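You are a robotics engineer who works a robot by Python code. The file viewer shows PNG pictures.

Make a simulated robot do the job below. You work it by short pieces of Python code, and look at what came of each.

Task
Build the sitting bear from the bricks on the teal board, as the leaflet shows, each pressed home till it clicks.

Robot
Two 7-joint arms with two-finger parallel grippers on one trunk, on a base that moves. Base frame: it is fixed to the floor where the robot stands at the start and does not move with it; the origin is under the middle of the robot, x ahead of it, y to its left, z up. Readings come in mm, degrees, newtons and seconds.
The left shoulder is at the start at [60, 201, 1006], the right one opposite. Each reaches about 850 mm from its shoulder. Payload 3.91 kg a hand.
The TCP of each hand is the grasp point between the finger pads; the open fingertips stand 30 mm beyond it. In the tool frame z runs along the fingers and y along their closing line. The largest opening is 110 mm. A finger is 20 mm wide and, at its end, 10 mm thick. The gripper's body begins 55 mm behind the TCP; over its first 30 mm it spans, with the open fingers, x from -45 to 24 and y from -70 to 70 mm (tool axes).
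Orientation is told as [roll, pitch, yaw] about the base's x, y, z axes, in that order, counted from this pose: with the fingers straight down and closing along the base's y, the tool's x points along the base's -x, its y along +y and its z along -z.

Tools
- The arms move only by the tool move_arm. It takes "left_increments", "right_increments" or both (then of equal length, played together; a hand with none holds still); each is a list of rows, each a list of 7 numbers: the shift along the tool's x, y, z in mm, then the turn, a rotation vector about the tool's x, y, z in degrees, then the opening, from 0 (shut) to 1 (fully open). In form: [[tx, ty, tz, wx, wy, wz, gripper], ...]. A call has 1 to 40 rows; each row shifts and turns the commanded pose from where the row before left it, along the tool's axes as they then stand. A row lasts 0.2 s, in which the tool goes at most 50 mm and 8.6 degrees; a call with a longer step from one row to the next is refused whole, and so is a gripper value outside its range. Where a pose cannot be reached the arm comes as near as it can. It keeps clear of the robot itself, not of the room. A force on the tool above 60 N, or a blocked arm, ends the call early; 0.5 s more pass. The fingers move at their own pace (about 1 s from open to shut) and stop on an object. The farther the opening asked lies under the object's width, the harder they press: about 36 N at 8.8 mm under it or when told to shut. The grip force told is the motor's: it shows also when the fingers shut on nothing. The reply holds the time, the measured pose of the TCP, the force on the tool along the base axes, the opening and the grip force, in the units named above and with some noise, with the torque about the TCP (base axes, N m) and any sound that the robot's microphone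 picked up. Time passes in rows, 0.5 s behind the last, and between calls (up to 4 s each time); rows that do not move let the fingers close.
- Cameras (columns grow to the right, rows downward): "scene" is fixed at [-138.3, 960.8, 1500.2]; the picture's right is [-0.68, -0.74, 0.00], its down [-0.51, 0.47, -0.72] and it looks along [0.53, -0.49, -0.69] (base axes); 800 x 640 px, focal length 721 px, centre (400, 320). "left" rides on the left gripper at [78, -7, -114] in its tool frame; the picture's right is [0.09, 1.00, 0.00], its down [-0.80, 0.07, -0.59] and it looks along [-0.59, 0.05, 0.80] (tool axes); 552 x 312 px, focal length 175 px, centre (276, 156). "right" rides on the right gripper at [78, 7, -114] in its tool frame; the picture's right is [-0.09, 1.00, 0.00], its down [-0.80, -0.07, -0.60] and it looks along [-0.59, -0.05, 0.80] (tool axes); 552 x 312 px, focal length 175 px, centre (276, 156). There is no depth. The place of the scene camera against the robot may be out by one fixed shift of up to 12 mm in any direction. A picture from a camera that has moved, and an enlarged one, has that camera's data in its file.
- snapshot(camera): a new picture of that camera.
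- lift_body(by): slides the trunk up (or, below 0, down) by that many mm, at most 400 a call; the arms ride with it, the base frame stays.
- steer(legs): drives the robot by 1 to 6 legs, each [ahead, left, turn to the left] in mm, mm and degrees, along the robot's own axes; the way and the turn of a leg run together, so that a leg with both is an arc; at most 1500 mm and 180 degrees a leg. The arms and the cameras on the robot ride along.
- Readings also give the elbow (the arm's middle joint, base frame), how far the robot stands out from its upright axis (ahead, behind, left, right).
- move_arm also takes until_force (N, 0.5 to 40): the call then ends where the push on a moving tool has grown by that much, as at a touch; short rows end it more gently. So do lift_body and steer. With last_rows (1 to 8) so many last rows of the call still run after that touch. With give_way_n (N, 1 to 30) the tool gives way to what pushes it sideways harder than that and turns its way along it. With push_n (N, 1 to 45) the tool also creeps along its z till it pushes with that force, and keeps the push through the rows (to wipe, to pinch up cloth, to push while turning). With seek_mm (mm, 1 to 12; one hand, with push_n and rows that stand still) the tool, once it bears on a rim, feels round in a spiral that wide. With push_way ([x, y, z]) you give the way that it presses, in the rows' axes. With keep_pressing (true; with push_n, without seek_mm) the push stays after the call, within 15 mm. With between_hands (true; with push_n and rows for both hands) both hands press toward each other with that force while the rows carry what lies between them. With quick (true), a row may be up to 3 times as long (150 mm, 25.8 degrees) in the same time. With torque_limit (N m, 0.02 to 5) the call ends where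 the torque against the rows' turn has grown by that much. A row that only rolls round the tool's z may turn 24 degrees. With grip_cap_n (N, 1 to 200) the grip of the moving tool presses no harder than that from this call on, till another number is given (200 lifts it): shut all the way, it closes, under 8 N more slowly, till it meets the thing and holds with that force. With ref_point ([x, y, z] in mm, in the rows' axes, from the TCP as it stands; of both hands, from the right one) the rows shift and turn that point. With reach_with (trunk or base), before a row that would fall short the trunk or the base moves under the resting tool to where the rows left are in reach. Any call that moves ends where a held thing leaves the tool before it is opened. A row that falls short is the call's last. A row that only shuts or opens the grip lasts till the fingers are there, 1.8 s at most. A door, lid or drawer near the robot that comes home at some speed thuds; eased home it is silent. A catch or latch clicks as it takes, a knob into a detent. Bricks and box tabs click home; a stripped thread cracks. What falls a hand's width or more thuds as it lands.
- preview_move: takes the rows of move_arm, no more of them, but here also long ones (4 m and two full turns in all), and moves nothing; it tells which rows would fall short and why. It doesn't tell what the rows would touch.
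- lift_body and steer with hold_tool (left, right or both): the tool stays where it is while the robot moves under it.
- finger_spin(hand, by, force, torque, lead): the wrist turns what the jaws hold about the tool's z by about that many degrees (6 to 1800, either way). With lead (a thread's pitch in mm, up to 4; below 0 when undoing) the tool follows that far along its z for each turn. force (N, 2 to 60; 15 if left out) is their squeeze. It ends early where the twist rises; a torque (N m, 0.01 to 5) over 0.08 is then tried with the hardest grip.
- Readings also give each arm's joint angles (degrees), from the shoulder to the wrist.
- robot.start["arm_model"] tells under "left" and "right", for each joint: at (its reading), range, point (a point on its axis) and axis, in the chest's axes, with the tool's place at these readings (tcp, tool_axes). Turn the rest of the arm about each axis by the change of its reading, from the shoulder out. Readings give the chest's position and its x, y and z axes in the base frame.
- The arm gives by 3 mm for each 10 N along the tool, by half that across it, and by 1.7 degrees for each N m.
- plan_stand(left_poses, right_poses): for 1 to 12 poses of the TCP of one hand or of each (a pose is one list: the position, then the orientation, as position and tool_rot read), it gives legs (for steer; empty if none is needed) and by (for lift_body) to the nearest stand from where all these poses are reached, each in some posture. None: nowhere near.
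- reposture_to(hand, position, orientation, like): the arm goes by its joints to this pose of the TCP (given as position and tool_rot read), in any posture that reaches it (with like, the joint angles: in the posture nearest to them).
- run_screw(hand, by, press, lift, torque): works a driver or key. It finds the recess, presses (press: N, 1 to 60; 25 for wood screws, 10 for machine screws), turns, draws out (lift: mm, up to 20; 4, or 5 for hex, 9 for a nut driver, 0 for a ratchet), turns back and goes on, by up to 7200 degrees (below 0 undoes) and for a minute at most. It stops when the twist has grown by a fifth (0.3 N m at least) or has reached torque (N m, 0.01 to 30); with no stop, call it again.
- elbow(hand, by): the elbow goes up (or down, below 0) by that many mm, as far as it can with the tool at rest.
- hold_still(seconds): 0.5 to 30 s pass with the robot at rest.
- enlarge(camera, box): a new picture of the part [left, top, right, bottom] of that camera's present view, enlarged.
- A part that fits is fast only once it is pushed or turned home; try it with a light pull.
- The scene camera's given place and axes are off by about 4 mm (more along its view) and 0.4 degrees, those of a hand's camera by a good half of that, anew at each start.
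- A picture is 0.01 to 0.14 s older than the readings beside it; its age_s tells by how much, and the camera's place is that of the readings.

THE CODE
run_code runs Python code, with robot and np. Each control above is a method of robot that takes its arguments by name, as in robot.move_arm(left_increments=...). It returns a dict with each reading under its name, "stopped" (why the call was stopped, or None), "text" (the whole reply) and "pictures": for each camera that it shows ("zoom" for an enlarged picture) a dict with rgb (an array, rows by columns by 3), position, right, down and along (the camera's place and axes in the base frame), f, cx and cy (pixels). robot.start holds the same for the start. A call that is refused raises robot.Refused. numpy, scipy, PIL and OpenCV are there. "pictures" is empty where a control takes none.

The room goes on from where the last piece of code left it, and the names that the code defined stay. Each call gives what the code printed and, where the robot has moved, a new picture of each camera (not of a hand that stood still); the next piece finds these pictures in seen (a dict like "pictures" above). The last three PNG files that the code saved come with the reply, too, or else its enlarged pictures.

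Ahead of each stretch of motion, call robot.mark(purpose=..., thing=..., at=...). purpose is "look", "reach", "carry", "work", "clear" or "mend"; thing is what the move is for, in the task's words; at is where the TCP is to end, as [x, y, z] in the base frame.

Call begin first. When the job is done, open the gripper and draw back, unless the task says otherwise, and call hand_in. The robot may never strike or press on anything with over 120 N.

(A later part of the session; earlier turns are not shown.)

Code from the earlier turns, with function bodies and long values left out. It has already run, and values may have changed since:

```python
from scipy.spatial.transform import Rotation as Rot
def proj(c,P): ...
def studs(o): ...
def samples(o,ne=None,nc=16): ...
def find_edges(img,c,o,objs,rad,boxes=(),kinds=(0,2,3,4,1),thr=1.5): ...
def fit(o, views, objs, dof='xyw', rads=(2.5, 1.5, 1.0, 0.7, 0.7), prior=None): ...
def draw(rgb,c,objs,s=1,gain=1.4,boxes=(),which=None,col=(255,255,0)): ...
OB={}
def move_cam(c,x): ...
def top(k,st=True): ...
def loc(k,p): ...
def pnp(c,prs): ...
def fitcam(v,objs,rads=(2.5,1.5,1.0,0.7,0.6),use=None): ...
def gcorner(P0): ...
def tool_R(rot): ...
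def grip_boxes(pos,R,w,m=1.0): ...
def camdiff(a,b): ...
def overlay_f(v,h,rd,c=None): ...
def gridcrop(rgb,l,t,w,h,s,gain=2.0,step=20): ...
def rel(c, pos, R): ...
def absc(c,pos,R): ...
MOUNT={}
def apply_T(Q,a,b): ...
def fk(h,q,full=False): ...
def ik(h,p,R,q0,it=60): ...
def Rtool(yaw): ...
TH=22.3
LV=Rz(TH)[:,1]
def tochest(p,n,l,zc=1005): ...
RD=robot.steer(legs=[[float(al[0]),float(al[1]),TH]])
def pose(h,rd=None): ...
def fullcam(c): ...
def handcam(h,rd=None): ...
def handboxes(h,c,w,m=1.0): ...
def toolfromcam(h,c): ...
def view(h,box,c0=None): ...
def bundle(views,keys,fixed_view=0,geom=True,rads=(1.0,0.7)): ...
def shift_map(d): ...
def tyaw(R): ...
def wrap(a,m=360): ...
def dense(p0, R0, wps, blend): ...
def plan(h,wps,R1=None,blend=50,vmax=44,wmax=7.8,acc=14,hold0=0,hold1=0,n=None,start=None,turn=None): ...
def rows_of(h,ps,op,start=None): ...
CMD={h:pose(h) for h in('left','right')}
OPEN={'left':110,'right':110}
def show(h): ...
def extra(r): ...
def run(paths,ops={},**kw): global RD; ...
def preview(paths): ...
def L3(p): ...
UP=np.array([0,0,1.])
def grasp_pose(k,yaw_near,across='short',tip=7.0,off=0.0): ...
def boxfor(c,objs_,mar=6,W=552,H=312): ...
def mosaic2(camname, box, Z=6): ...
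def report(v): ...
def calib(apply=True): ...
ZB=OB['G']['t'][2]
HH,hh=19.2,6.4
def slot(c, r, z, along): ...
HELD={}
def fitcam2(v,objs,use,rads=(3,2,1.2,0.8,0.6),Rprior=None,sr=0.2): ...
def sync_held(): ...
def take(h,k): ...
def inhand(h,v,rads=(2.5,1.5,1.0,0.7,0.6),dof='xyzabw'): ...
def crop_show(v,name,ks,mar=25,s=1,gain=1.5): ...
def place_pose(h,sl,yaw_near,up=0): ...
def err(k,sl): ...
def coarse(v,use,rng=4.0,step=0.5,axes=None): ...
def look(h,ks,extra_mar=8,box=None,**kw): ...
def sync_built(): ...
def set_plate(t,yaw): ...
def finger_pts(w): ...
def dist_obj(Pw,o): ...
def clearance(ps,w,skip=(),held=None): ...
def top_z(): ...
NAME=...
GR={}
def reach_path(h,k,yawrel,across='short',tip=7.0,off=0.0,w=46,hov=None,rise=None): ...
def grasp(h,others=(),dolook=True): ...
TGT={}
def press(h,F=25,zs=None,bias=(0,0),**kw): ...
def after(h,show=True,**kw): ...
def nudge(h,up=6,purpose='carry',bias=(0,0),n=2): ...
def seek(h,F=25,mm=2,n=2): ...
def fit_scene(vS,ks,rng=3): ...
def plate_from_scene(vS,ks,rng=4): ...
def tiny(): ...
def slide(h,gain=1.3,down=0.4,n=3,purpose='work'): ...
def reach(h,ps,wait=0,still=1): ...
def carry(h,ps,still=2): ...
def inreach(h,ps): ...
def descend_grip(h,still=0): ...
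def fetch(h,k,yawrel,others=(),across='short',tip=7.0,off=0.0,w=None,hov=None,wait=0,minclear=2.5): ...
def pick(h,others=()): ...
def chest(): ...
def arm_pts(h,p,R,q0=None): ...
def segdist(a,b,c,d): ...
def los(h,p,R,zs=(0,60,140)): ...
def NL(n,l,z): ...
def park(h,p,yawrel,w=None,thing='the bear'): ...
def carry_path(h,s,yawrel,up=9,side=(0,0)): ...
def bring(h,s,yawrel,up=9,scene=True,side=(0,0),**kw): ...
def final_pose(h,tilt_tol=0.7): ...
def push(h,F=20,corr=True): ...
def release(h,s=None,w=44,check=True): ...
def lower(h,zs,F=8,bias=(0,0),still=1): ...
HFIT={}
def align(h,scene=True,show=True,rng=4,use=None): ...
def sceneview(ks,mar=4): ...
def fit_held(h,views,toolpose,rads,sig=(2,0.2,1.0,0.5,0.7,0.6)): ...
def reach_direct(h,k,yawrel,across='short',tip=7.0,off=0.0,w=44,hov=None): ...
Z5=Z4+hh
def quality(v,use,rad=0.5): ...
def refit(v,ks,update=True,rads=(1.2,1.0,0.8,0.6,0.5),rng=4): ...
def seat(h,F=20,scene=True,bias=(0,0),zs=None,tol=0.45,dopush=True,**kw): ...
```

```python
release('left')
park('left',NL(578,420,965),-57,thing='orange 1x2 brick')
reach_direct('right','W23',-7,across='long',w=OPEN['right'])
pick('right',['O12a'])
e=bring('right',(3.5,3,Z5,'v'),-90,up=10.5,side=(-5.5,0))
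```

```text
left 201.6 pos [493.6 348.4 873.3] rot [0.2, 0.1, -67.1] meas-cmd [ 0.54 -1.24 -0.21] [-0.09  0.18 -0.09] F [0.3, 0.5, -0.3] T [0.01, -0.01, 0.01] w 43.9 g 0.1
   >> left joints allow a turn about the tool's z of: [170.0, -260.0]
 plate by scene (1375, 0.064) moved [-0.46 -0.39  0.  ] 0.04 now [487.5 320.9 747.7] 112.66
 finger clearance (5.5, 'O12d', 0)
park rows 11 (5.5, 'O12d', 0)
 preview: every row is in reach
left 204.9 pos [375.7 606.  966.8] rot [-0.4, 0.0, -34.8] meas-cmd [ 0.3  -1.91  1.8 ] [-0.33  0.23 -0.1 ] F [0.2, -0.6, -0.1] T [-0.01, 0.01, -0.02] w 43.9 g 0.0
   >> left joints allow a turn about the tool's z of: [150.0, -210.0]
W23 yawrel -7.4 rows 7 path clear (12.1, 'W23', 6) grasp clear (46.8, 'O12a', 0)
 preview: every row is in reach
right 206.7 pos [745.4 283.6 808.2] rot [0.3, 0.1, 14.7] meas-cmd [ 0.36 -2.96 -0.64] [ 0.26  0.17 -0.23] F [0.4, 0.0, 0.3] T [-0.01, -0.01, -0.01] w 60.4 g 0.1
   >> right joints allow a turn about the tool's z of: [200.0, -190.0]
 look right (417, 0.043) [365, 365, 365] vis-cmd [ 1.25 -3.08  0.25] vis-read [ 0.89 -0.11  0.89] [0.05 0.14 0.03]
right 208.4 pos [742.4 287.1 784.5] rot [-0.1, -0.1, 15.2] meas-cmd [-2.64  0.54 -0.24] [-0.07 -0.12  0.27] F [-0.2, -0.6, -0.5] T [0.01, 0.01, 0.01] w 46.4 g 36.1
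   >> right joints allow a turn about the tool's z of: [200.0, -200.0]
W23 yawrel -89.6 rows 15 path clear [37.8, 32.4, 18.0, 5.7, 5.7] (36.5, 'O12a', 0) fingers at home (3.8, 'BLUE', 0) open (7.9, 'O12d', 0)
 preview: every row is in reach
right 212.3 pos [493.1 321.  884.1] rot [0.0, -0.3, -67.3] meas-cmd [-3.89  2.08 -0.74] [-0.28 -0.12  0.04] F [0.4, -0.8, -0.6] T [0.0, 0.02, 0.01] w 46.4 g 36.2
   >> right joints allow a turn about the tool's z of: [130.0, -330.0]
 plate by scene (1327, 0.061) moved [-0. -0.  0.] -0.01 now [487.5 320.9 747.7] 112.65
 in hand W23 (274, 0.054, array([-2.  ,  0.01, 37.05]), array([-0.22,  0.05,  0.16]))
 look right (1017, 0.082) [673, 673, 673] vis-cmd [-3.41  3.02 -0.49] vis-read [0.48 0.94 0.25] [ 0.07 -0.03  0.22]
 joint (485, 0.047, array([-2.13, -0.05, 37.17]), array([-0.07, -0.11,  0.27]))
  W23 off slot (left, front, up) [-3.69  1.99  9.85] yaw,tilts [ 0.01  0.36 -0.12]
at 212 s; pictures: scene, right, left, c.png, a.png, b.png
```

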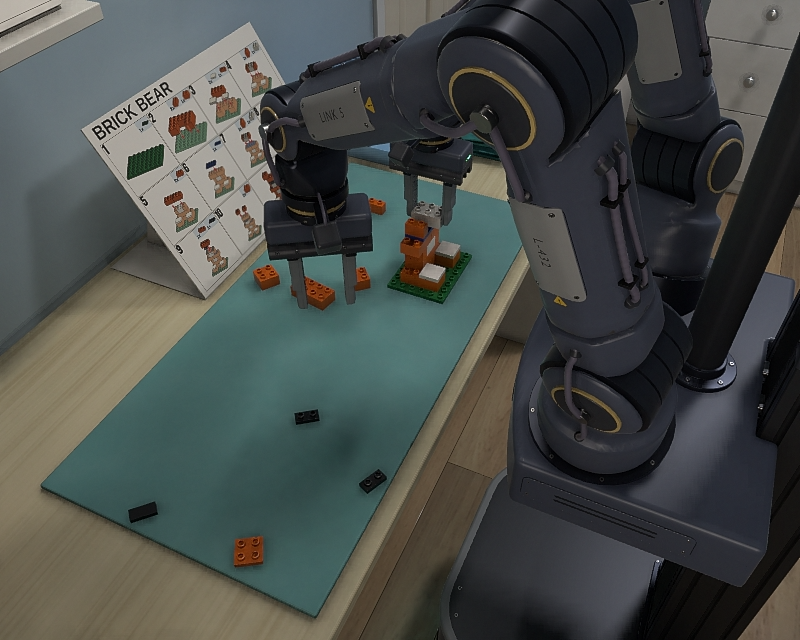

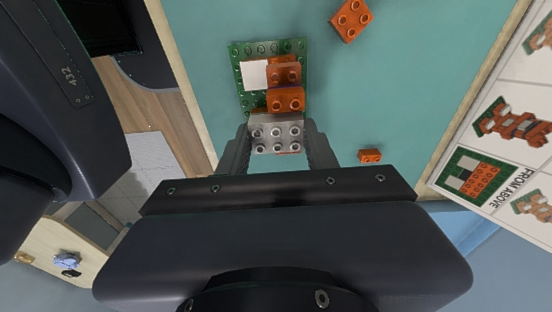

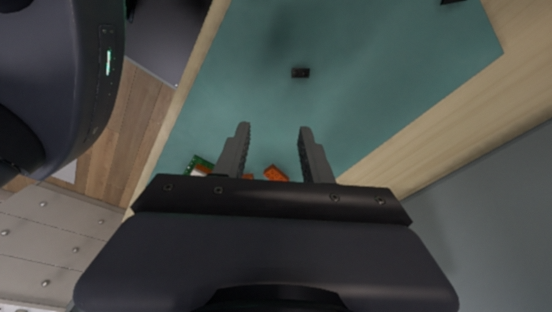

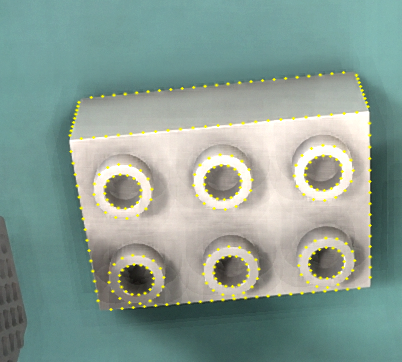

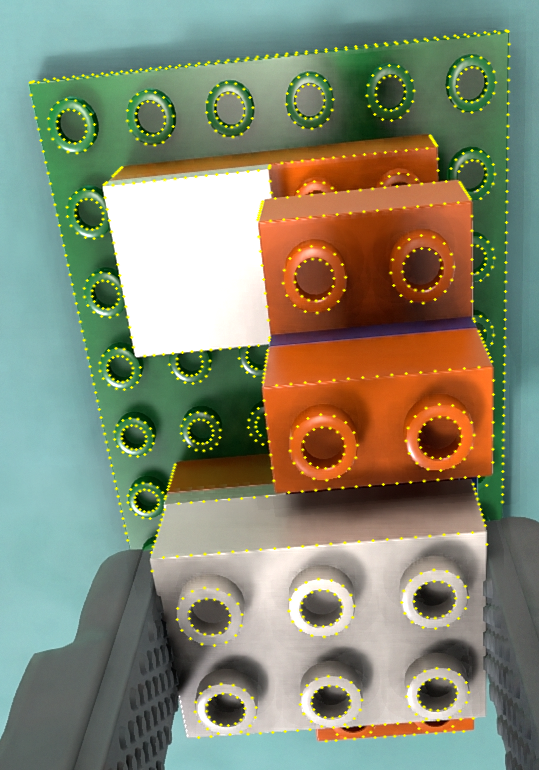

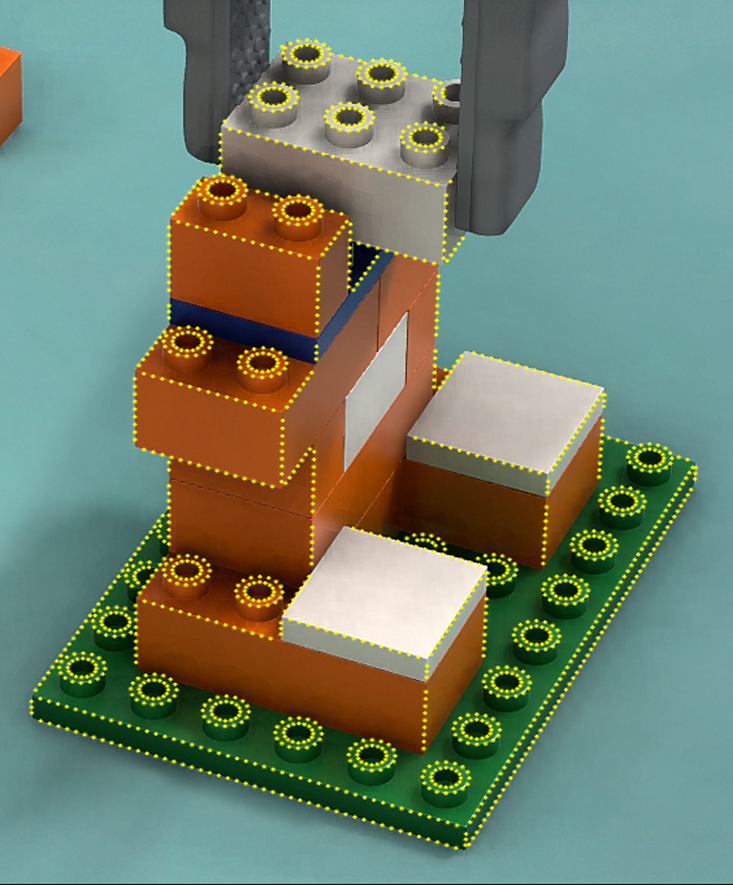

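```python
seat('right',F=18,zs=[7.2,6.1,5.1,4.2,3.4,2.6],bias=(0.5,0.3))
```

```text
right 214.2 pos [494.6 325.  879. ] rot [0.0, -0.3, -67.3] meas-cmd [ 1.08 -1.46  1.9 ] [-0.07  0.03 -0.22] F [-0.1, -0.1, -1.1] T [0.04, 0.05, 0.0] w 46.4 g 35.4
STOPPED stopped in row 7 (right hand): the force on the tool changed by as much as was asked; the commanded pose now lies on the row's line, as far along as the tool got
   >> right joints allow a turn about the tool's z of: [130.0, -330.0] | stopped in row 7 (right hand): the force on the tool changed by as much as was asked; the commanded pose now lies on the row's line, as far along as the tool got
 plate by scene (1313, 0.059) moved [ 0. -0.  0.] 0.0 now [487.5 320.9 747.7] 112.65
 look right (1074, 0.078) [713, 713, 713] vis-cmd [ 0.11  0.72 -0.03] vis-read [ 0.11  0.72 -0.03] [ 0.05 -0.05  0.19]
 joint (471, 0.044, array([-2.14, -0.05, 37.18]), array([-0.07, -0.1 ,  0.25]))
  W23 off slot (left, front, up) [-0.66 -0.53  4.47] yaw,tilts [-0.01  0.37 -0.13]
right 215.8 pos [495.6 324.6 876.7] rot [0.0, -0.3, -67.3] meas-cmd [ 1.63 -1.52 -0.61] [-0.05  0.05 -0.19] F [-0.4, 0.0, -0.8] T [0.01, -0.02, -0.01] w 46.4 g 36.5
STOPPED stopped in row 4 (right hand): the force on the tool changed by as much as was asked; the commanded pose now lies on the row's line, as far along as the tool got
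   >> right joints allow a turn about the tool's z of: [130.0, -330.0] | stopped in row 4 (right hand): the force on the tool changed by as much as was asked; the commanded pose now lies on the row's line, as far along as the tool got
 plate by scene (1309, 0.061) moved [ 0.21 -0.63  0.  ] 0.1 now [487.7 320.3 747.7] 112.75
 look right (1050, 0.08) [705, 705, 705] vis-cmd [-1.41  0.84  1.14] vis-read [-1.41  0.84  1.14] [ 0.05 -0.05  0.19]
 joint (466, 0.047, array([-2.13, -0.05, 37.18]), array([-0.05, -0.09,  0.25]))
  W23 off slot (left, front, up) [-0.06  0.03  3.34] yaw,tilts [-0.11  0.36 -0.12]
right 217.7 pos [495.4 325.2 874.5] rot [0.1, -0.3, -67.1] meas-cmd [ 1.21 -0.24  9.46] [-0.01 -0.04  0.01] F [0.5, 0.2, 2.0] T [0.04, -0.01, 0.04] w 46.4 g 35.5
STOPPED stopped in row 7 (right hand): the force on the tool changed by as much as was asked; the commanded pose now lies on the row's line, as far along as the tool got
   >> right joints allow a turn about the tool's z of: [130.0, -320.0] | heard: click | stopped in row 7 (right hand): the force on the tool changed by as much as was asked; the commanded pose now lies on the row's line, as far along as the tool got
 plate by scene (1303, 0.062) moved [0.66 0.55 0.  ] 0.04 now [488.4 320.8 747.7] 112.79
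 look right (1054, 0.082) [694, 694, 694] vis-cmd [-0.55  0.75 -0.01] vis-read [-0.55  0.75 -0.01] [ 0.1  -0.01  0.05]
 joint (434, 0.047, array([-2.1 , -0.06, 37.13]), array([-0.04, -0.1 ,  0.24]))
  W23 off slot (left, front, up) [-0.03 -0.02  0.04] yaw,tilts [-0.08  0.31 -0.18]
CLICK True
at 218 s; pictures: scene, right, z.png, a.png, b.png
```

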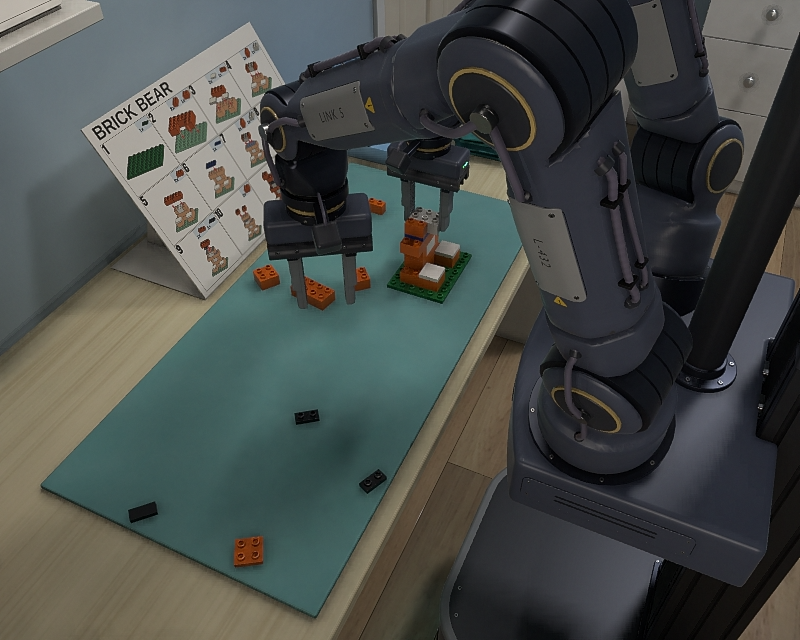

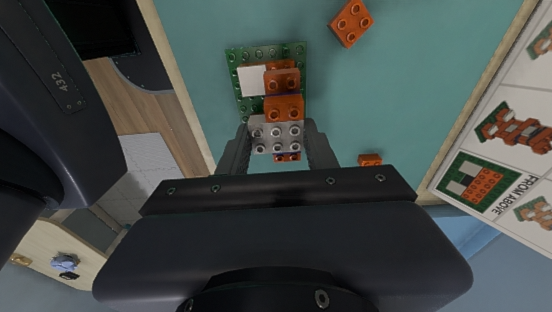

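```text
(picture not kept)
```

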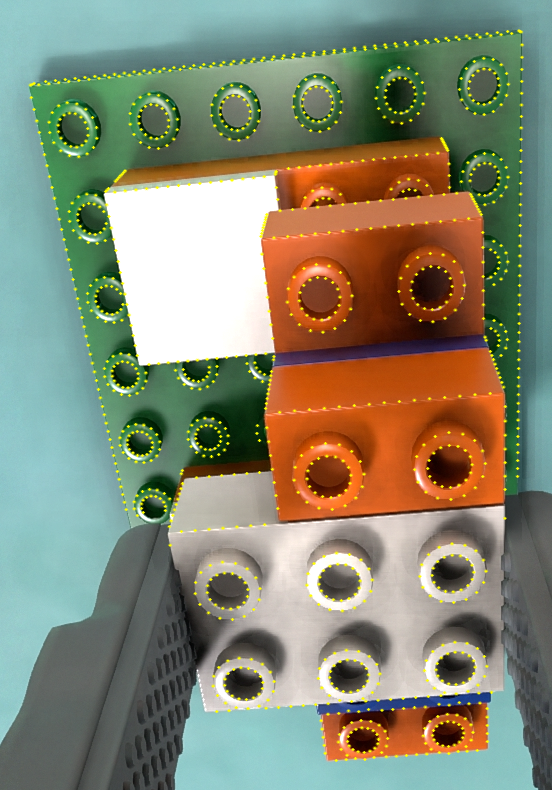

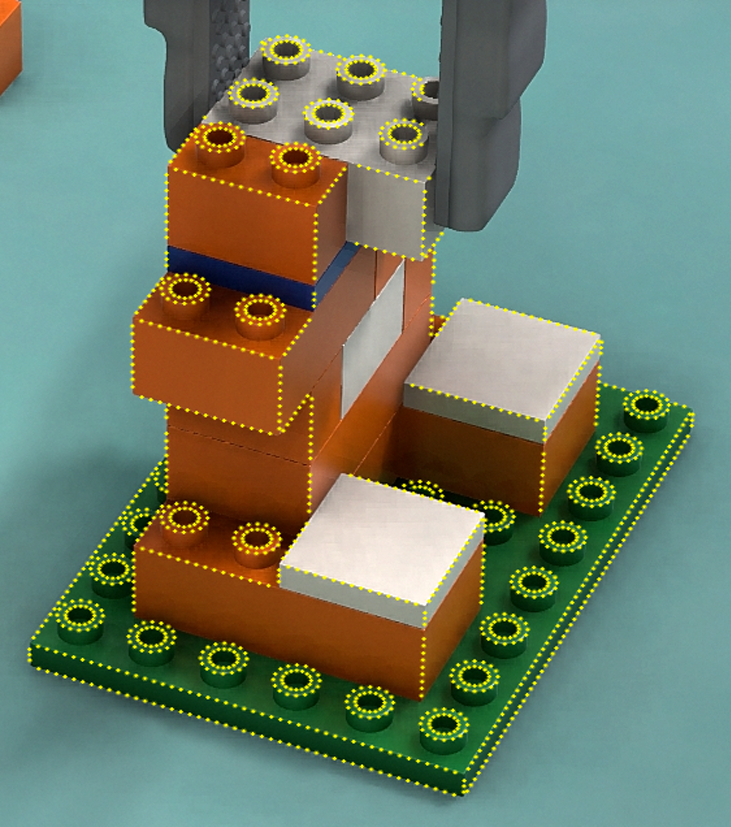

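```python
def pick_fine(h,others=()):
    k,y,across,tip,off,w=GR[h];w=OPEN[h];ks=[k]+list(others)
    v=look(h,ks,rng=5);g=grasp_pose(k,y,across,tip,off)
    robot.mark(purpose='reach',thing=NAME[k],at=L3(g[0]))
    run({h:plan(h,[g[0]+UP*1.3],g[1],hold1=6,acc=7)})
    v=look(h,ks,rng=3);crop_show(v,'c.png',[k],12)
    p,R=CMD[h];print(' to go (tool axes)',(R.T@(g[0]-p)).round(2))
    wd=16*(OB[k]['ny'] if across=='short' else OB[k]['nx'])
    run({h:[(g[0],R)]*2},{h:[w,max(wd-12,0)]});take(h,k)
    assert RD[h+'_gripper_force']>25 and RD[h+'_width']>12
    HFIT.pop(h,None)
    if others: v=look(h,list(others),rng=3);print(' piece bottom over board',round(OB[k]['t'][2]-ZB,2),'tip over board',round(CMD[h][0][2]-30-ZB,2))
release('right',w=60)
ps=reach_path('right','O12a',-91,'long',7.0,-4.7,44);assert inreach('right',ps);reach('right',ps,wait=3)
pick_fine('right',['O22b'])
```

```text
right 218.3 pos [494.3 324.9 874.5] rot [0.0, -0.3, -67.1] meas-cmd [-0.55 -1.05 -0.89] [-0.13  0.1  -0.05] F [0.4, 0.4, -0.3] T [0.02, -0.01, 0.0] w 60.4 g 0.1
   >> right joints allow a turn about the tool's z of: [130.0, -320.0]
 plate by scene (1538, 0.06) moved [-0.33 -0.35  0.  ] -0.03 now [488.  320.5 747.7] 112.76
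 finger clearance (5.5, 'W23', 0)
O12a yawrel -91.0 rows 10 path clear (5.5, 'W23', 0) grasp clear (1000000000.0, None, None)
 preview: every row is in reach
right 220.6 pos [677.5 267.7 808.3] rot [-0.4, 0.0, -68.6] meas-cmd [-1.3  -1.1  -0.54] [-0.15  0.37  0.1 ] F [0.7, 0.3, -0.9] T [0.01, -0.02, 0.0] w 44.5 g 0.1
   >> right joints allow a turn about the tool's z of: [120.0, -290.0]
 look right (141, 0.042) [115, 115, 115] vis-cmd [-0.88  0.05  0.27] vis-read [0.42 1.15 0.8 ] [ 0.02  0.02 -0.09]
right 221.8 pos [680.3 268.5 785.6] rot [0.3, -0.3, -68.8] meas-cmd [ 1.5  -0.3  -0.44] [-0.17 -0.39 -0.1 ] F [0.0, -0.8, 0.2] T [0.0, 0.0, 0.01] w 44.5 g 0.1
   >> right joints allow a turn about the tool's z of: [130.0, -290.0]
 look right (140, 0.039) [117, 117, 117] vis-cmd [ 0.7   0.42 -0.28] vis-read [-0.8   0.72  0.16] [ 0.02  0.03 -0.  ]
 to go (tool axes) [-0.13 -0.81  1.02]
right 222.7 pos [678.  267.3 783.5] rot [0.2, -0.3, -68.8] meas-cmd [-0.8  -1.5  -1.24] [-0.06  0.06  0.  ] F [0.1, 0.3, 0.7] T [-0.01, 0.02, 0.02] w 31.1 g 35.2
   >> right joints allow a turn about the tool's z of: [130.0, -290.0]
 in hand O12a (127, 0.037, array([ 5.18, -0.02, 36.34]), array([ 0.1 , -0.  ,  0.25]))
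Traceback (most recent call last):
  File "code85", line 13, in pick_fine
    if others: v=look(h,list(others),rng=3);print(' piece bottom over board',round(OB[k]['t'][2]-ZB,2),'tip over board',round(CMD[h][0][2]-30-ZB,2))
                 ~~~~^^^^^^^^^^^^^^^^^^^^^^
  File "code30", line 36, in look
    return refit(v,ks,**kw)
  File "code80", line 24, in refit
    r=fitcam2(v,list(OB.values()),use,rads=rads,Rprior=MOUNT[h]['R']@Rr.T)
  File "code28", line 14, in fitcam2
    Pw,E,n,w=[np.concatenate(a) for a in zip(*L)]
    ^^^^^^^^
ValueError: not enough values to unpack (expected 4, got 0)
at 223 s; pictures: scene, right, b.png, c.png
```

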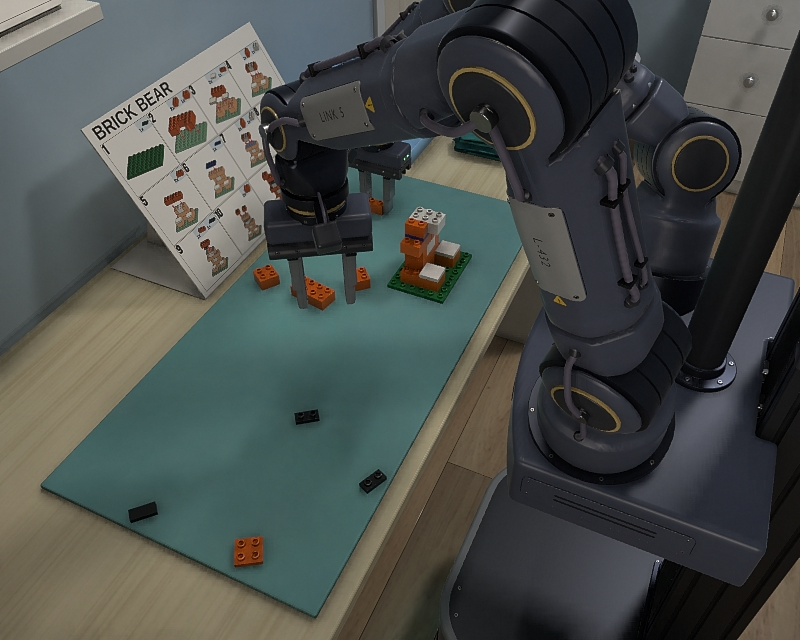

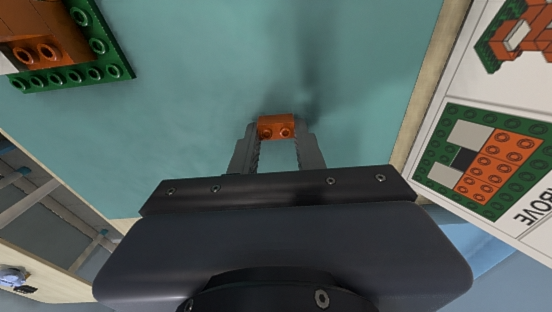

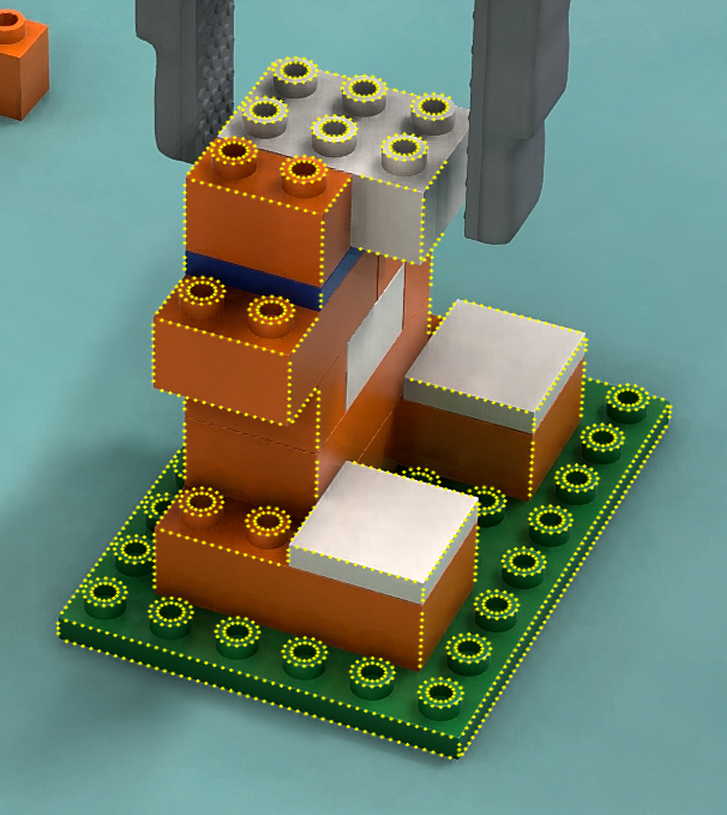

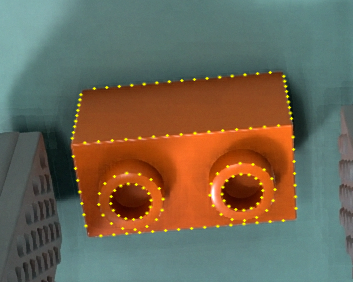

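```python
e=bring('right',(5,3.5,Z5,'v'),-90,up=10.5,side=(-6,0))
```

```text
O12a yawrel -89.3 rows 10 path clear [65.4, 35.9, 18.9, 6.2, 6.2] (65.4, 'O23a', 5) fingers at home (3.1, 'W23', 0) open (3.3, 'W23', 0)
 preview: every row is in reach
right 225.3 pos [517.1 292.3 882.8] rot [0.2, 0.2, -66.9] meas-cmd [ 0.73 -1.91 -1.37] [ 0.22 -0.02  0.09] F [-0.9, -0.7, -1.4] T [0.0, -0.01, 0.03] w 30.9 g 36.1
   >> right joints allow a turn about the tool's z of: [130.0, -300.0]
 plate by scene (1571, 0.06) moved [0.01 0.02 0.  ] 0.01 now [488.  320.5 747.7] 112.77
 in hand O12a (127, 0.038, array([ 5.03, -0.06, 36.66]), array([0.18, 0.11, 0.24]))
 look right (1187, 0.083) [823, 824, 823] vis-cmd [ 0.92 -1.05 -0.94] vis-read [0.19 0.86 0.43] [ 0.07  0.1  -0.01]
 joint (223, 0.058, array([ 5.37, -0.1 , 36.  ]), array([0.4 , 0.11, 0.39]))
  O12a off slot (left, front, up) [-6.96 -0.36  9.93] yaw,tilts [-0.08 -0.42  0.27]
at 225 s; pictures: scene, right, a.png, b.png
```

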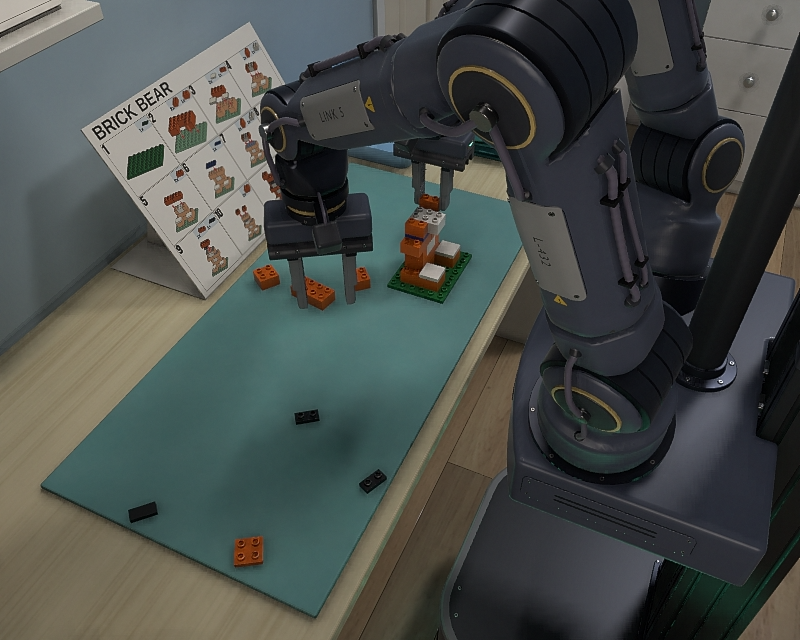

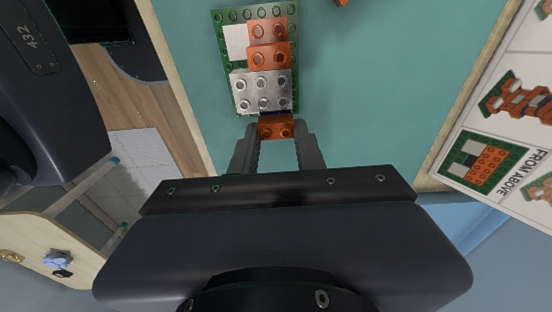

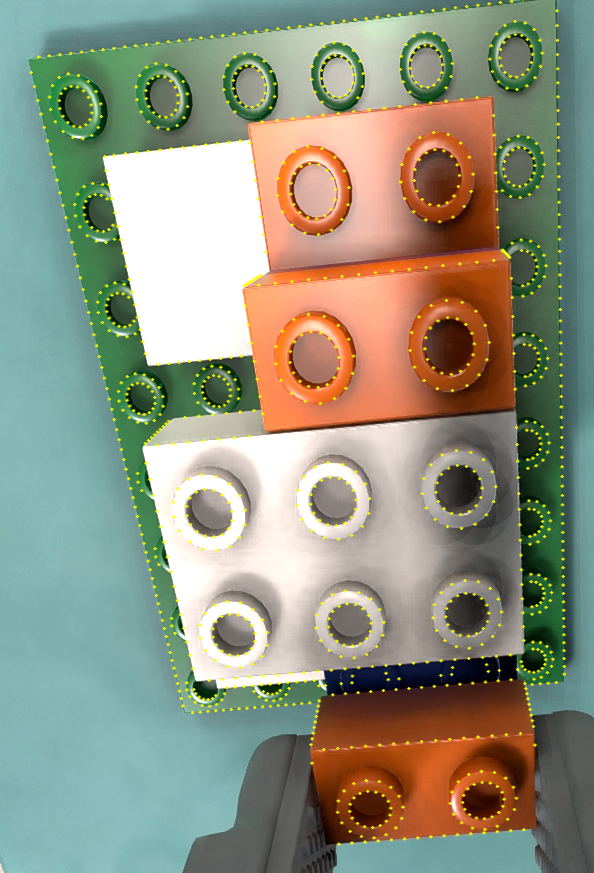

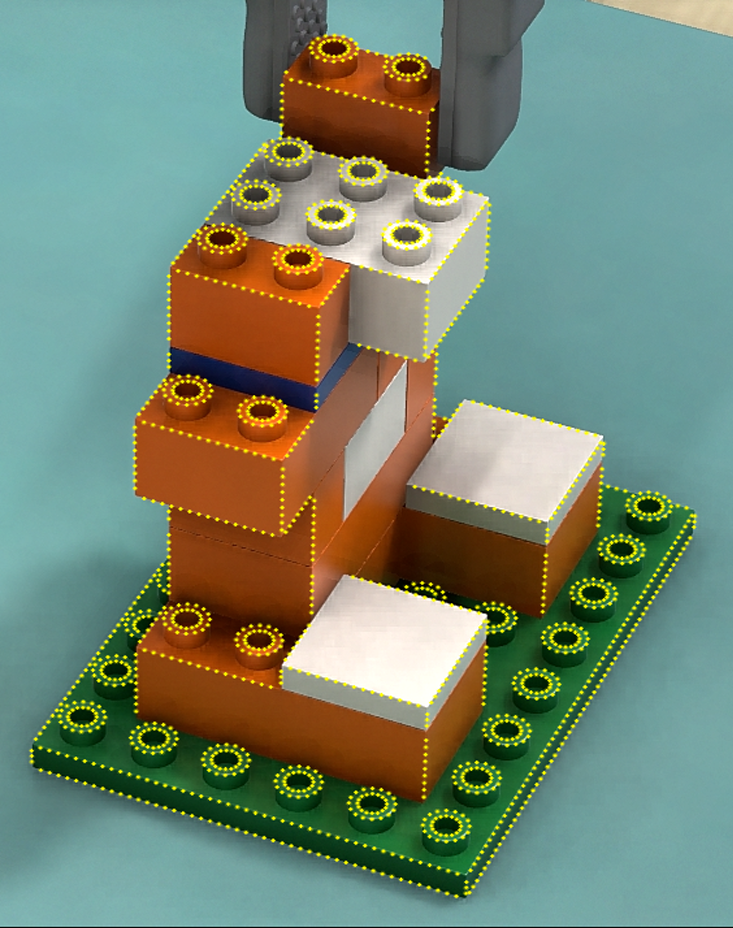

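```python
seat('right',F=12,zs=[7.2,6.1,5.1,4.2,3.4,2.6],bias=(0.1,0))
```

```text
right 227.5 pos [514.  296.4 877.5] rot [0.2, 0.2, -67.0] meas-cmd [-0.22 -3.13  1.59] [-0.07 -0.1  -0.09] F [0.2, 0.1, 0.9] T [0.02, 0.02, 0.02] w 30.9 g 35.8
STOPPED stopped in row 8 (right hand): the force on the tool changed by as much as was asked; the commanded pose now lies on the row's line, as far along as the tool got
   >> right joints allow a turn about the tool's z of: [130.0, -320.0] | stopped in row 8 (right hand): the force on the tool changed by as much as was asked; the commanded pose now lies on the row's line, as far along as the tool got
 plate by scene (1570, 0.055) moved [0.01 0.   0.  ] 0.01 now [488.  320.5 747.7] 112.78
 look right (1139, 0.077) [802, 802, 802] vis-cmd [-0.58  2.58  0.01] vis-read [-0.58  2.58  0.01] [0.07 0.03 0.09]
 joint (179, 0.055, array([ 5.43, -0.02, 36.04]), array([0.21, 0.26, 0.39]))
  O12a off slot (left, front, up) [-0.06  0.85  4.16] yaw,tilts [-0.07 -0.54  0.02]
right 229.2 pos [513.6 296.8 877.8] rot [0.2, 0.2, -67.0] meas-cmd [-0.59 -2.56  1.65] [-0.07 -0.03 -0.09] F [-0.3, -0.1, -0.1] T [0.01, 0.01, 0.0] w 30.9 g 36.1
STOPPED stopped in row 4 (right hand): the force on the tool changed by as much as was asked; the commanded pose now lies on the row's line, as far along as the tool got
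   >> right joints allow a turn about the tool's z of: [130.0, -320.0] | stopped in row 4 (right hand): the force on the tool changed by as much as was asked; the commanded pose now lies on the row's line, as far along as the tool got
 plate by scene (1569, 0.056) moved [-0.07  0.08  0.  ] -0.0 now [488.  320.6 747.7] 112.78
 look right (1126, 0.081) [781, 781, 781] vis-cmd [-0.59  2.59 -0.01] vis-read [-0.59  2.59 -0.01] [0.04 0.07 0.1 ]
 joint (183, 0.054, array([ 5.44, -0.04, 36.01]), array([0.28, 0.25, 0.41]))
  O12a off slot (left, front, up) [0.39 1.08 4.47] yaw,tilts [-0.08 -0.52  0.13]
right 230.2 pos [515.  299.2 876.4] rot [0.2, 0.2, -66.9] meas-cmd [ 0.84 -0.25  0.28] [-0.04 -0.07 -0.  ] F [0.4, -1.3, 2.0] T [0.02, 0.02, 0.05] w 30.9 g 36.0
   >> right joints allow a turn about the tool's z of: [130.0, -320.0]
 plate by scene (1567, 0.056) moved [0.91 0.39 0.  ] 0.22 now [488.9 321.  747.7] 112.99
 look right (1134, 0.083) [789, 789, 789] vis-cmd [0.98 0.54 0.47] vis-read [0.14 0.79 0.19] [0.04 0.07 0.04]
 joint (180, 0.052, array([ 5.48, -0.05, 35.97]), array([0.29, 0.32, 0.38]))
  O12a off slot (left, front, up) [ 0.08 -0.01  3.3 ] yaw,tilts [-0.23 -0.59  0.14]
right 231.8 pos [515.8 299.1 873.4] rot [0.3, 0.2, -66.9] meas-cmd [ 0.66 -0.89  7.61] [-0.   -0.17 -0.04] F [-0.2, -0.4, 1.6] T [0.05, -0.03, 0.01] w 30.9 g 36.0
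STOPPED stopped in row 5 (right hand): the force on the tool changed by as much as was asked; the commanded pose now lies on the row's line, as far along as the tool got
   >> right joints allow a turn about the tool's z of: [130.0, -310.0] | heard: click | stopped in row 5 (right hand): the force on the tool changed by as much as was asked; the commanded pose now lies on the row's line, as far along as the tool got
 plate by scene (1571, 0.06) moved [0.12 0.12 0.  ] 0.01 now [489.  321.1 747.7] 113.0
 look right (1117, 0.081) [776, 776, 776] vis-cmd [-0.6   1.01 -0.13] vis-read [-0.6   1.01 -0.13] [0.04 0.07 0.06]
 joint (146, 0.06, array([ 5.48, -0.04, 35.94]), array([0.25, 0.22, 0.36]))
  O12a off slot (left, front, up) [ 0.1  -0.02  0.03] yaw,tilts [-0.2  -0.48  0.01]
CLICK True
at 232 s; pictures: scene, right, z.png, a.png, b.png
```

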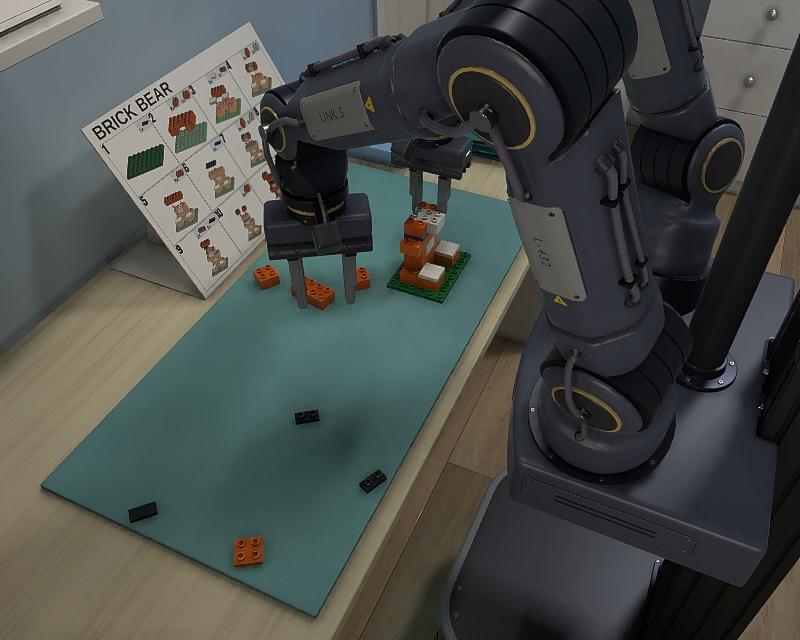

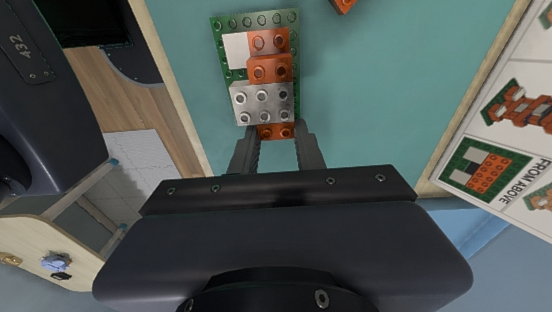

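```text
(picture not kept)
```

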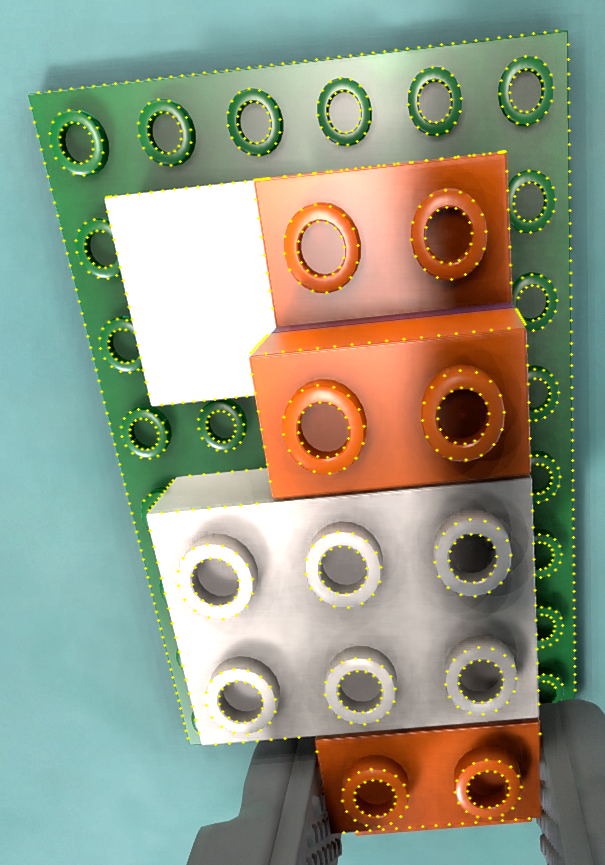

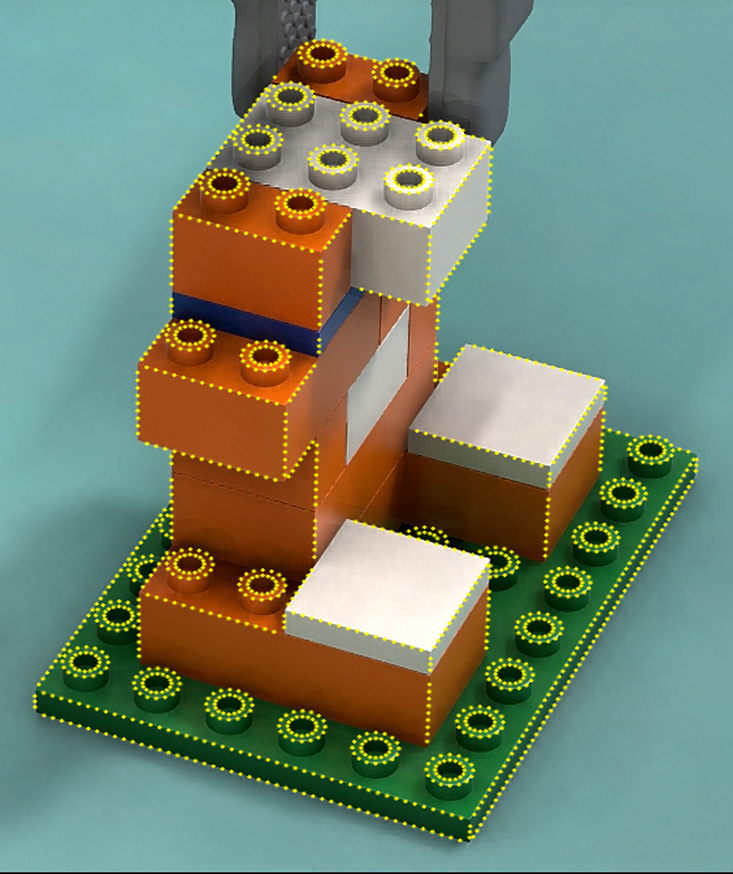

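```python
release('right')
p0=CMD['right'][0];pe=NL(600,-150,950)
ps=plan('right',[p0+UP*45-LV*14,pe],CMD['right'][1],blend=30)
print(clearance(ps,44));assert inreach('right',ps)
robot.mark(purpose='clear',thing='orange 1x2 brick',at=L3(pe));run({'right':ps})
reach_direct('left','OP',-57,tip=2.8,hov=13.5,w=OPEN['left'])
v=look('left',['OP','KP2','KP1'],rng=5);crop_show(v,'a.png',['OP'],15)
```

```text
right 232.7 pos [515.8 298.9 873.9] rot [0.2, 0.2, -66.9] meas-cmd [ 0.6  -1.21 -0.15] [-0.08  0.02 -0.06] F [0.0, 0.4, -0.8] T [0.02, 0.02, -0.03] w 43.7 g 0.1
   >> right joints allow a turn about the tool's z of: [130.0, -310.0]
 plate by scene (1649, 0.064) moved [-0.05 -0.26  0.  ] -0.02 now [488.9 320.8 747.7] 112.98
 finger clearance (3.2, 'W23', 0)
(5.8, 'O12a', 0)
 preview: every row is in reach
right 234.9 pos [613.   87.3 950.4] rot [0.2, 0.3, -66.9] meas-cmd [ 0.96 -1.59  0.4 ] [ 0.01  0.06 -0.06] F [-1.1, -0.2, 0.4] T [0.0, 0.0, -0.04] w 43.7 g 0.0
   >> right joints allow a turn about the tool's z of: [160.0, -250.0]
OP yawrel -57.2 rows 10 path clear (10.9, 'OP', 9) grasp clear (89.4, 'KT', 0)
 preview: every row is in reach
left 237.2 pos [270.6 812.6 794.7] rot [-0.4, 0.0, -34.8] meas-cmd [-0.49 -4.04  0.66] [-0.33  0.23  0.1 ] F [0.4, 0.1, 0.4] T [0.03, 0.0, 0.0] w 43.9 g 0.0
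   >> left joints allow a turn about the tool's z of: [120.0, -310.0]
 look left (281, 0.047) [208, 208, 184] vis-cmd [-0.82 -3.32  0.41] vis-read [-0.33  0.72 -0.26] [ 0.13  0.   -0.03]
at 237 s; pictures: scene, right, left, b.png, a.png
```

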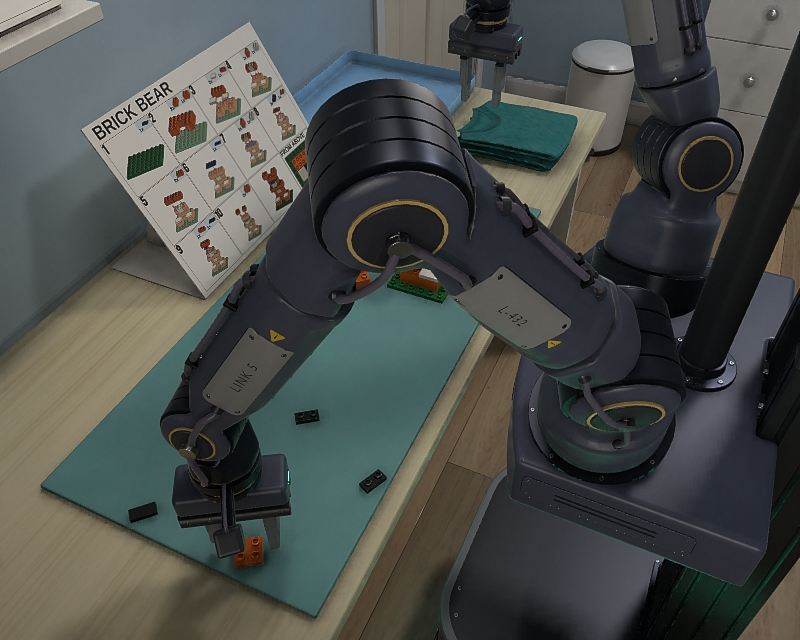

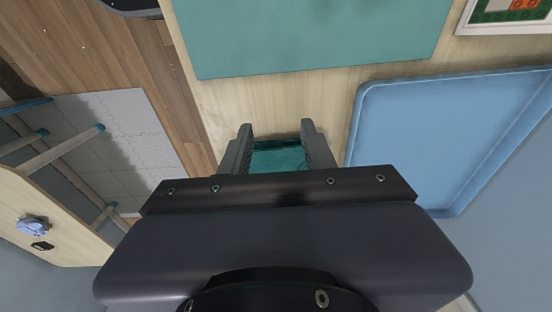

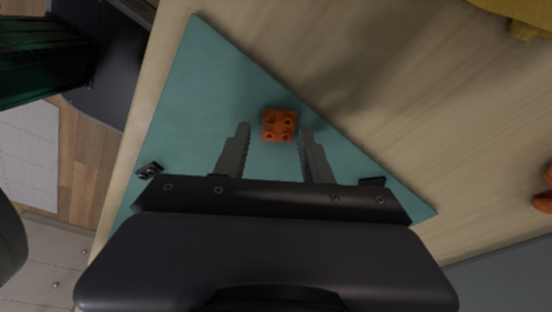

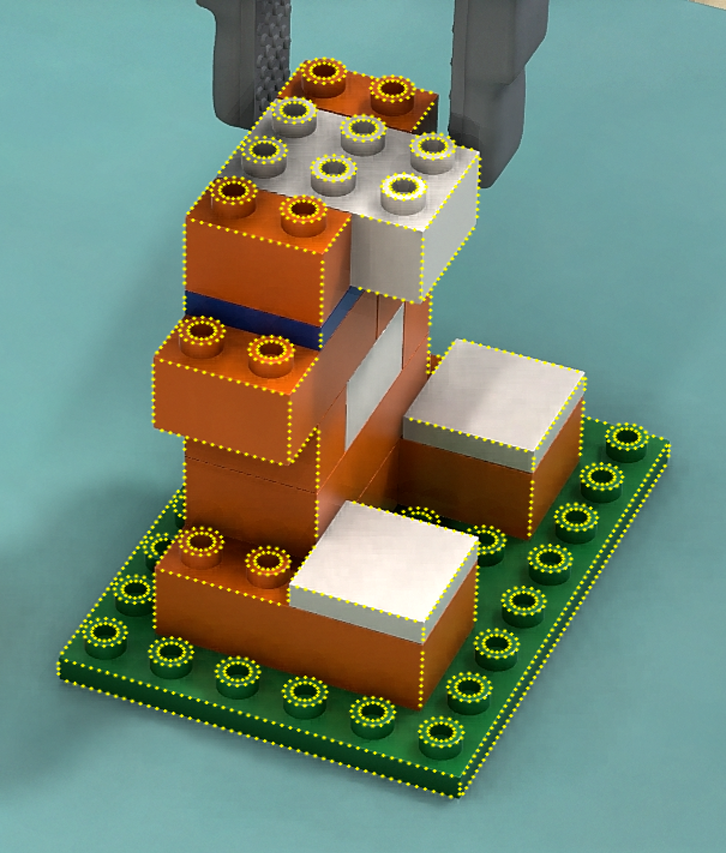

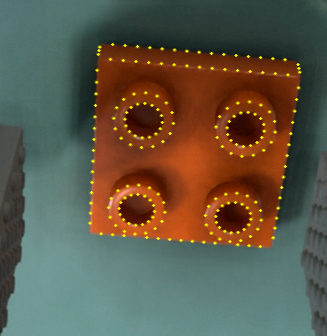

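```python
def pick_fine(h,others=(),first=True):
    k,y,across,tip,off,w=GR[h];w=OPEN[h];ks=[k]+list(others)
    if first: v=look(h,ks,rng=5)
    g=grasp_pose(k,y,across,tip,off)
    robot.mark(purpose='reach',thing=NAME[k],at=L3(g[0]))
    run({h:plan(h,[g[0]+UP*1.5],g[1],hold1=6,acc=7)})
    v=look(h,ks,rng=3)
    p,R=CMD[h];print(' to go (tool axes)',(R.T@(g[0]-p)).round(2))
    wd=16*(OB[k]['ny'] if across=='short' else OB[k]['nx'])
    run({h:[(g[0],R)]*2},{h:[w,max(wd-12,0)]});take(h,k);HFIT.pop(h,None)
    c0=fullcam(absc(MOUNT[h],*CMD[h]));v=view(h,boxfor(c0,[OB[k]],8),c0)
    d=coarse(v,[OB[k]],2,0.4,axes=np.array([R[:,0],0*R[:,0]]));HELD[h]=(k,HELD[h][1]+R.T@d,HELD[h][2])
    print(' in hand',k,fit_held(h,[v],CMD[h],(1.2,1.0,0.8,0.6,0.5)));crop_show(v,'c.png',[k],10,2)
    assert RD[h+'_gripper_force']>25 and RD[h+'_width']>12
pick_fine('left',['KP2'],first=False)
```

```text
left 238.2 pos [270.4 817.1 782.9] rot [-0.2, 0.3, -35.0] meas-cmd [-0.69  0.46  0.86] [ 0.01  0.36 -0.1 ] F [-0.4, -0.2, -1.0] T [-0.02, -0.03, -0.02] w 43.9 g 0.0
   >> left joints allow a turn about the tool's z of: [130.0, -320.0]
 look left (215, 0.053) [159, 159, 159] vis-cmd [-1.31  1.27  0.03] vis-read [-0.62  0.81 -0.83] [ 0.11 -0.05  0.01]
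 to go (tool axes) [-1.81 -0.29  1.52]
left 239.1 pos [271.8 817.3 780.5] rot [-0.3, 0.3, -35.0] meas-cmd [ 0.71  0.66 -0.04] [-0.19  0.11 -0.01] F [-0.4, -0.3, 0.6] T [0.0, 0.03, 0.0] w 30.4 g 35.5
   >> left joints allow a turn about the tool's z of: [130.0, -320.0]
 in hand OP (178, 0.051, array([ 0.27,  0.07, 32.72]), array([-0.02, -0.26,  0.3 ]))
at 239 s; pictures: scene, left, c.png
```

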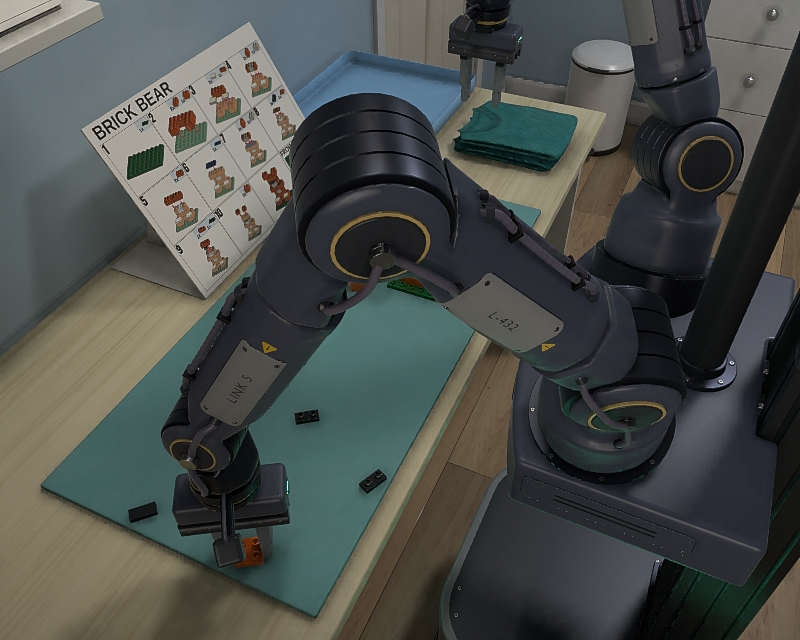

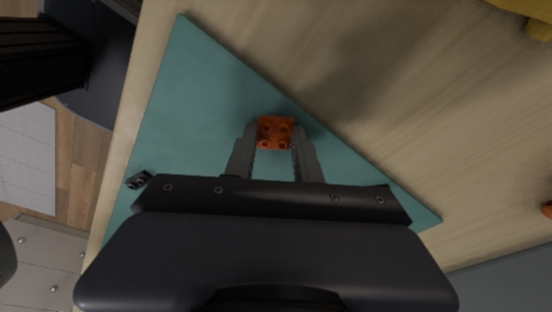

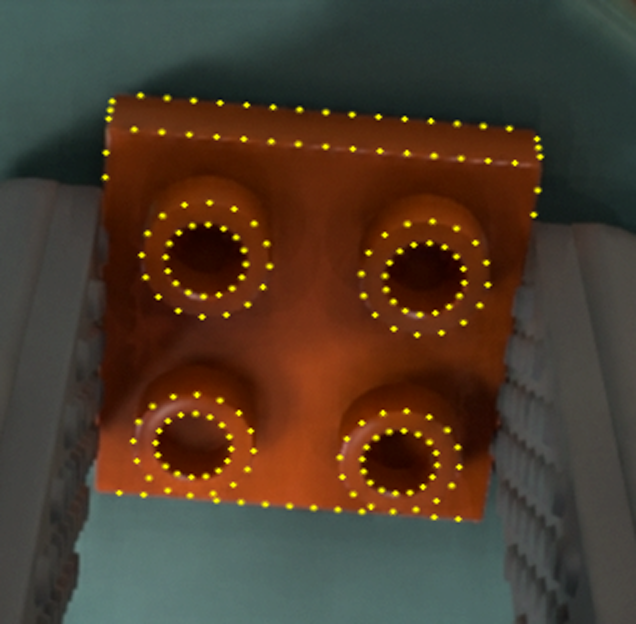

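```python
Z6=Z5+HH
e=bring('left',(3.5,3.5,Z6,'u'),-90,up=11)
```

```text
OP yawrel -89.0 rows 17 path clear [53.7, 28.3, 27.1, 14.8, 7.5] (53.7, 'O12d', 12) fingers at home (-1.4, 'W23', 0) open (-1.4, 'W23', 0)
 preview: every row is in reach
left 243.4 pos [503.5 324.5 902.3] rot [-0.1, 0.1, -66.4] meas-cmd [-0.29 -2.16  2.04] [-0.17  0.01  0.33] F [0.0, -0.1, 0.4] T [0.02, 0.02, -0.02] w 30.4 g 35.7
   >> left joints allow a turn about the tool's z of: [160.0, -250.0]
 plate by scene (1453, 0.072) moved [-0.01 -0.    0.  ] -0.0 now [488.9 320.8 747.7] 112.97
 in hand OP (178, 0.057, array([ 0.08,  0.05, 32.93]), array([ 0.13, -0.5 ,  0.15]))
 look left (1168, 0.078) [782, 782, 782] vis-cmd [ 0.11 -0.32  1.14] vis-read [ 0.39  1.84 -0.9 ] [ 0.15 -0.13  0.05]
 joint (330, 0.062, array([ 0.33,  0.02, 32.57]), array([ 0.17, -0.14,  0.21]))
  OP off slot (left, front, up) [-0.32  0.02 12.29] yaw,tilts [ 0.47 -0.05  0.09]
at 243 s; pictures: scene, left, a.png, b.png
```

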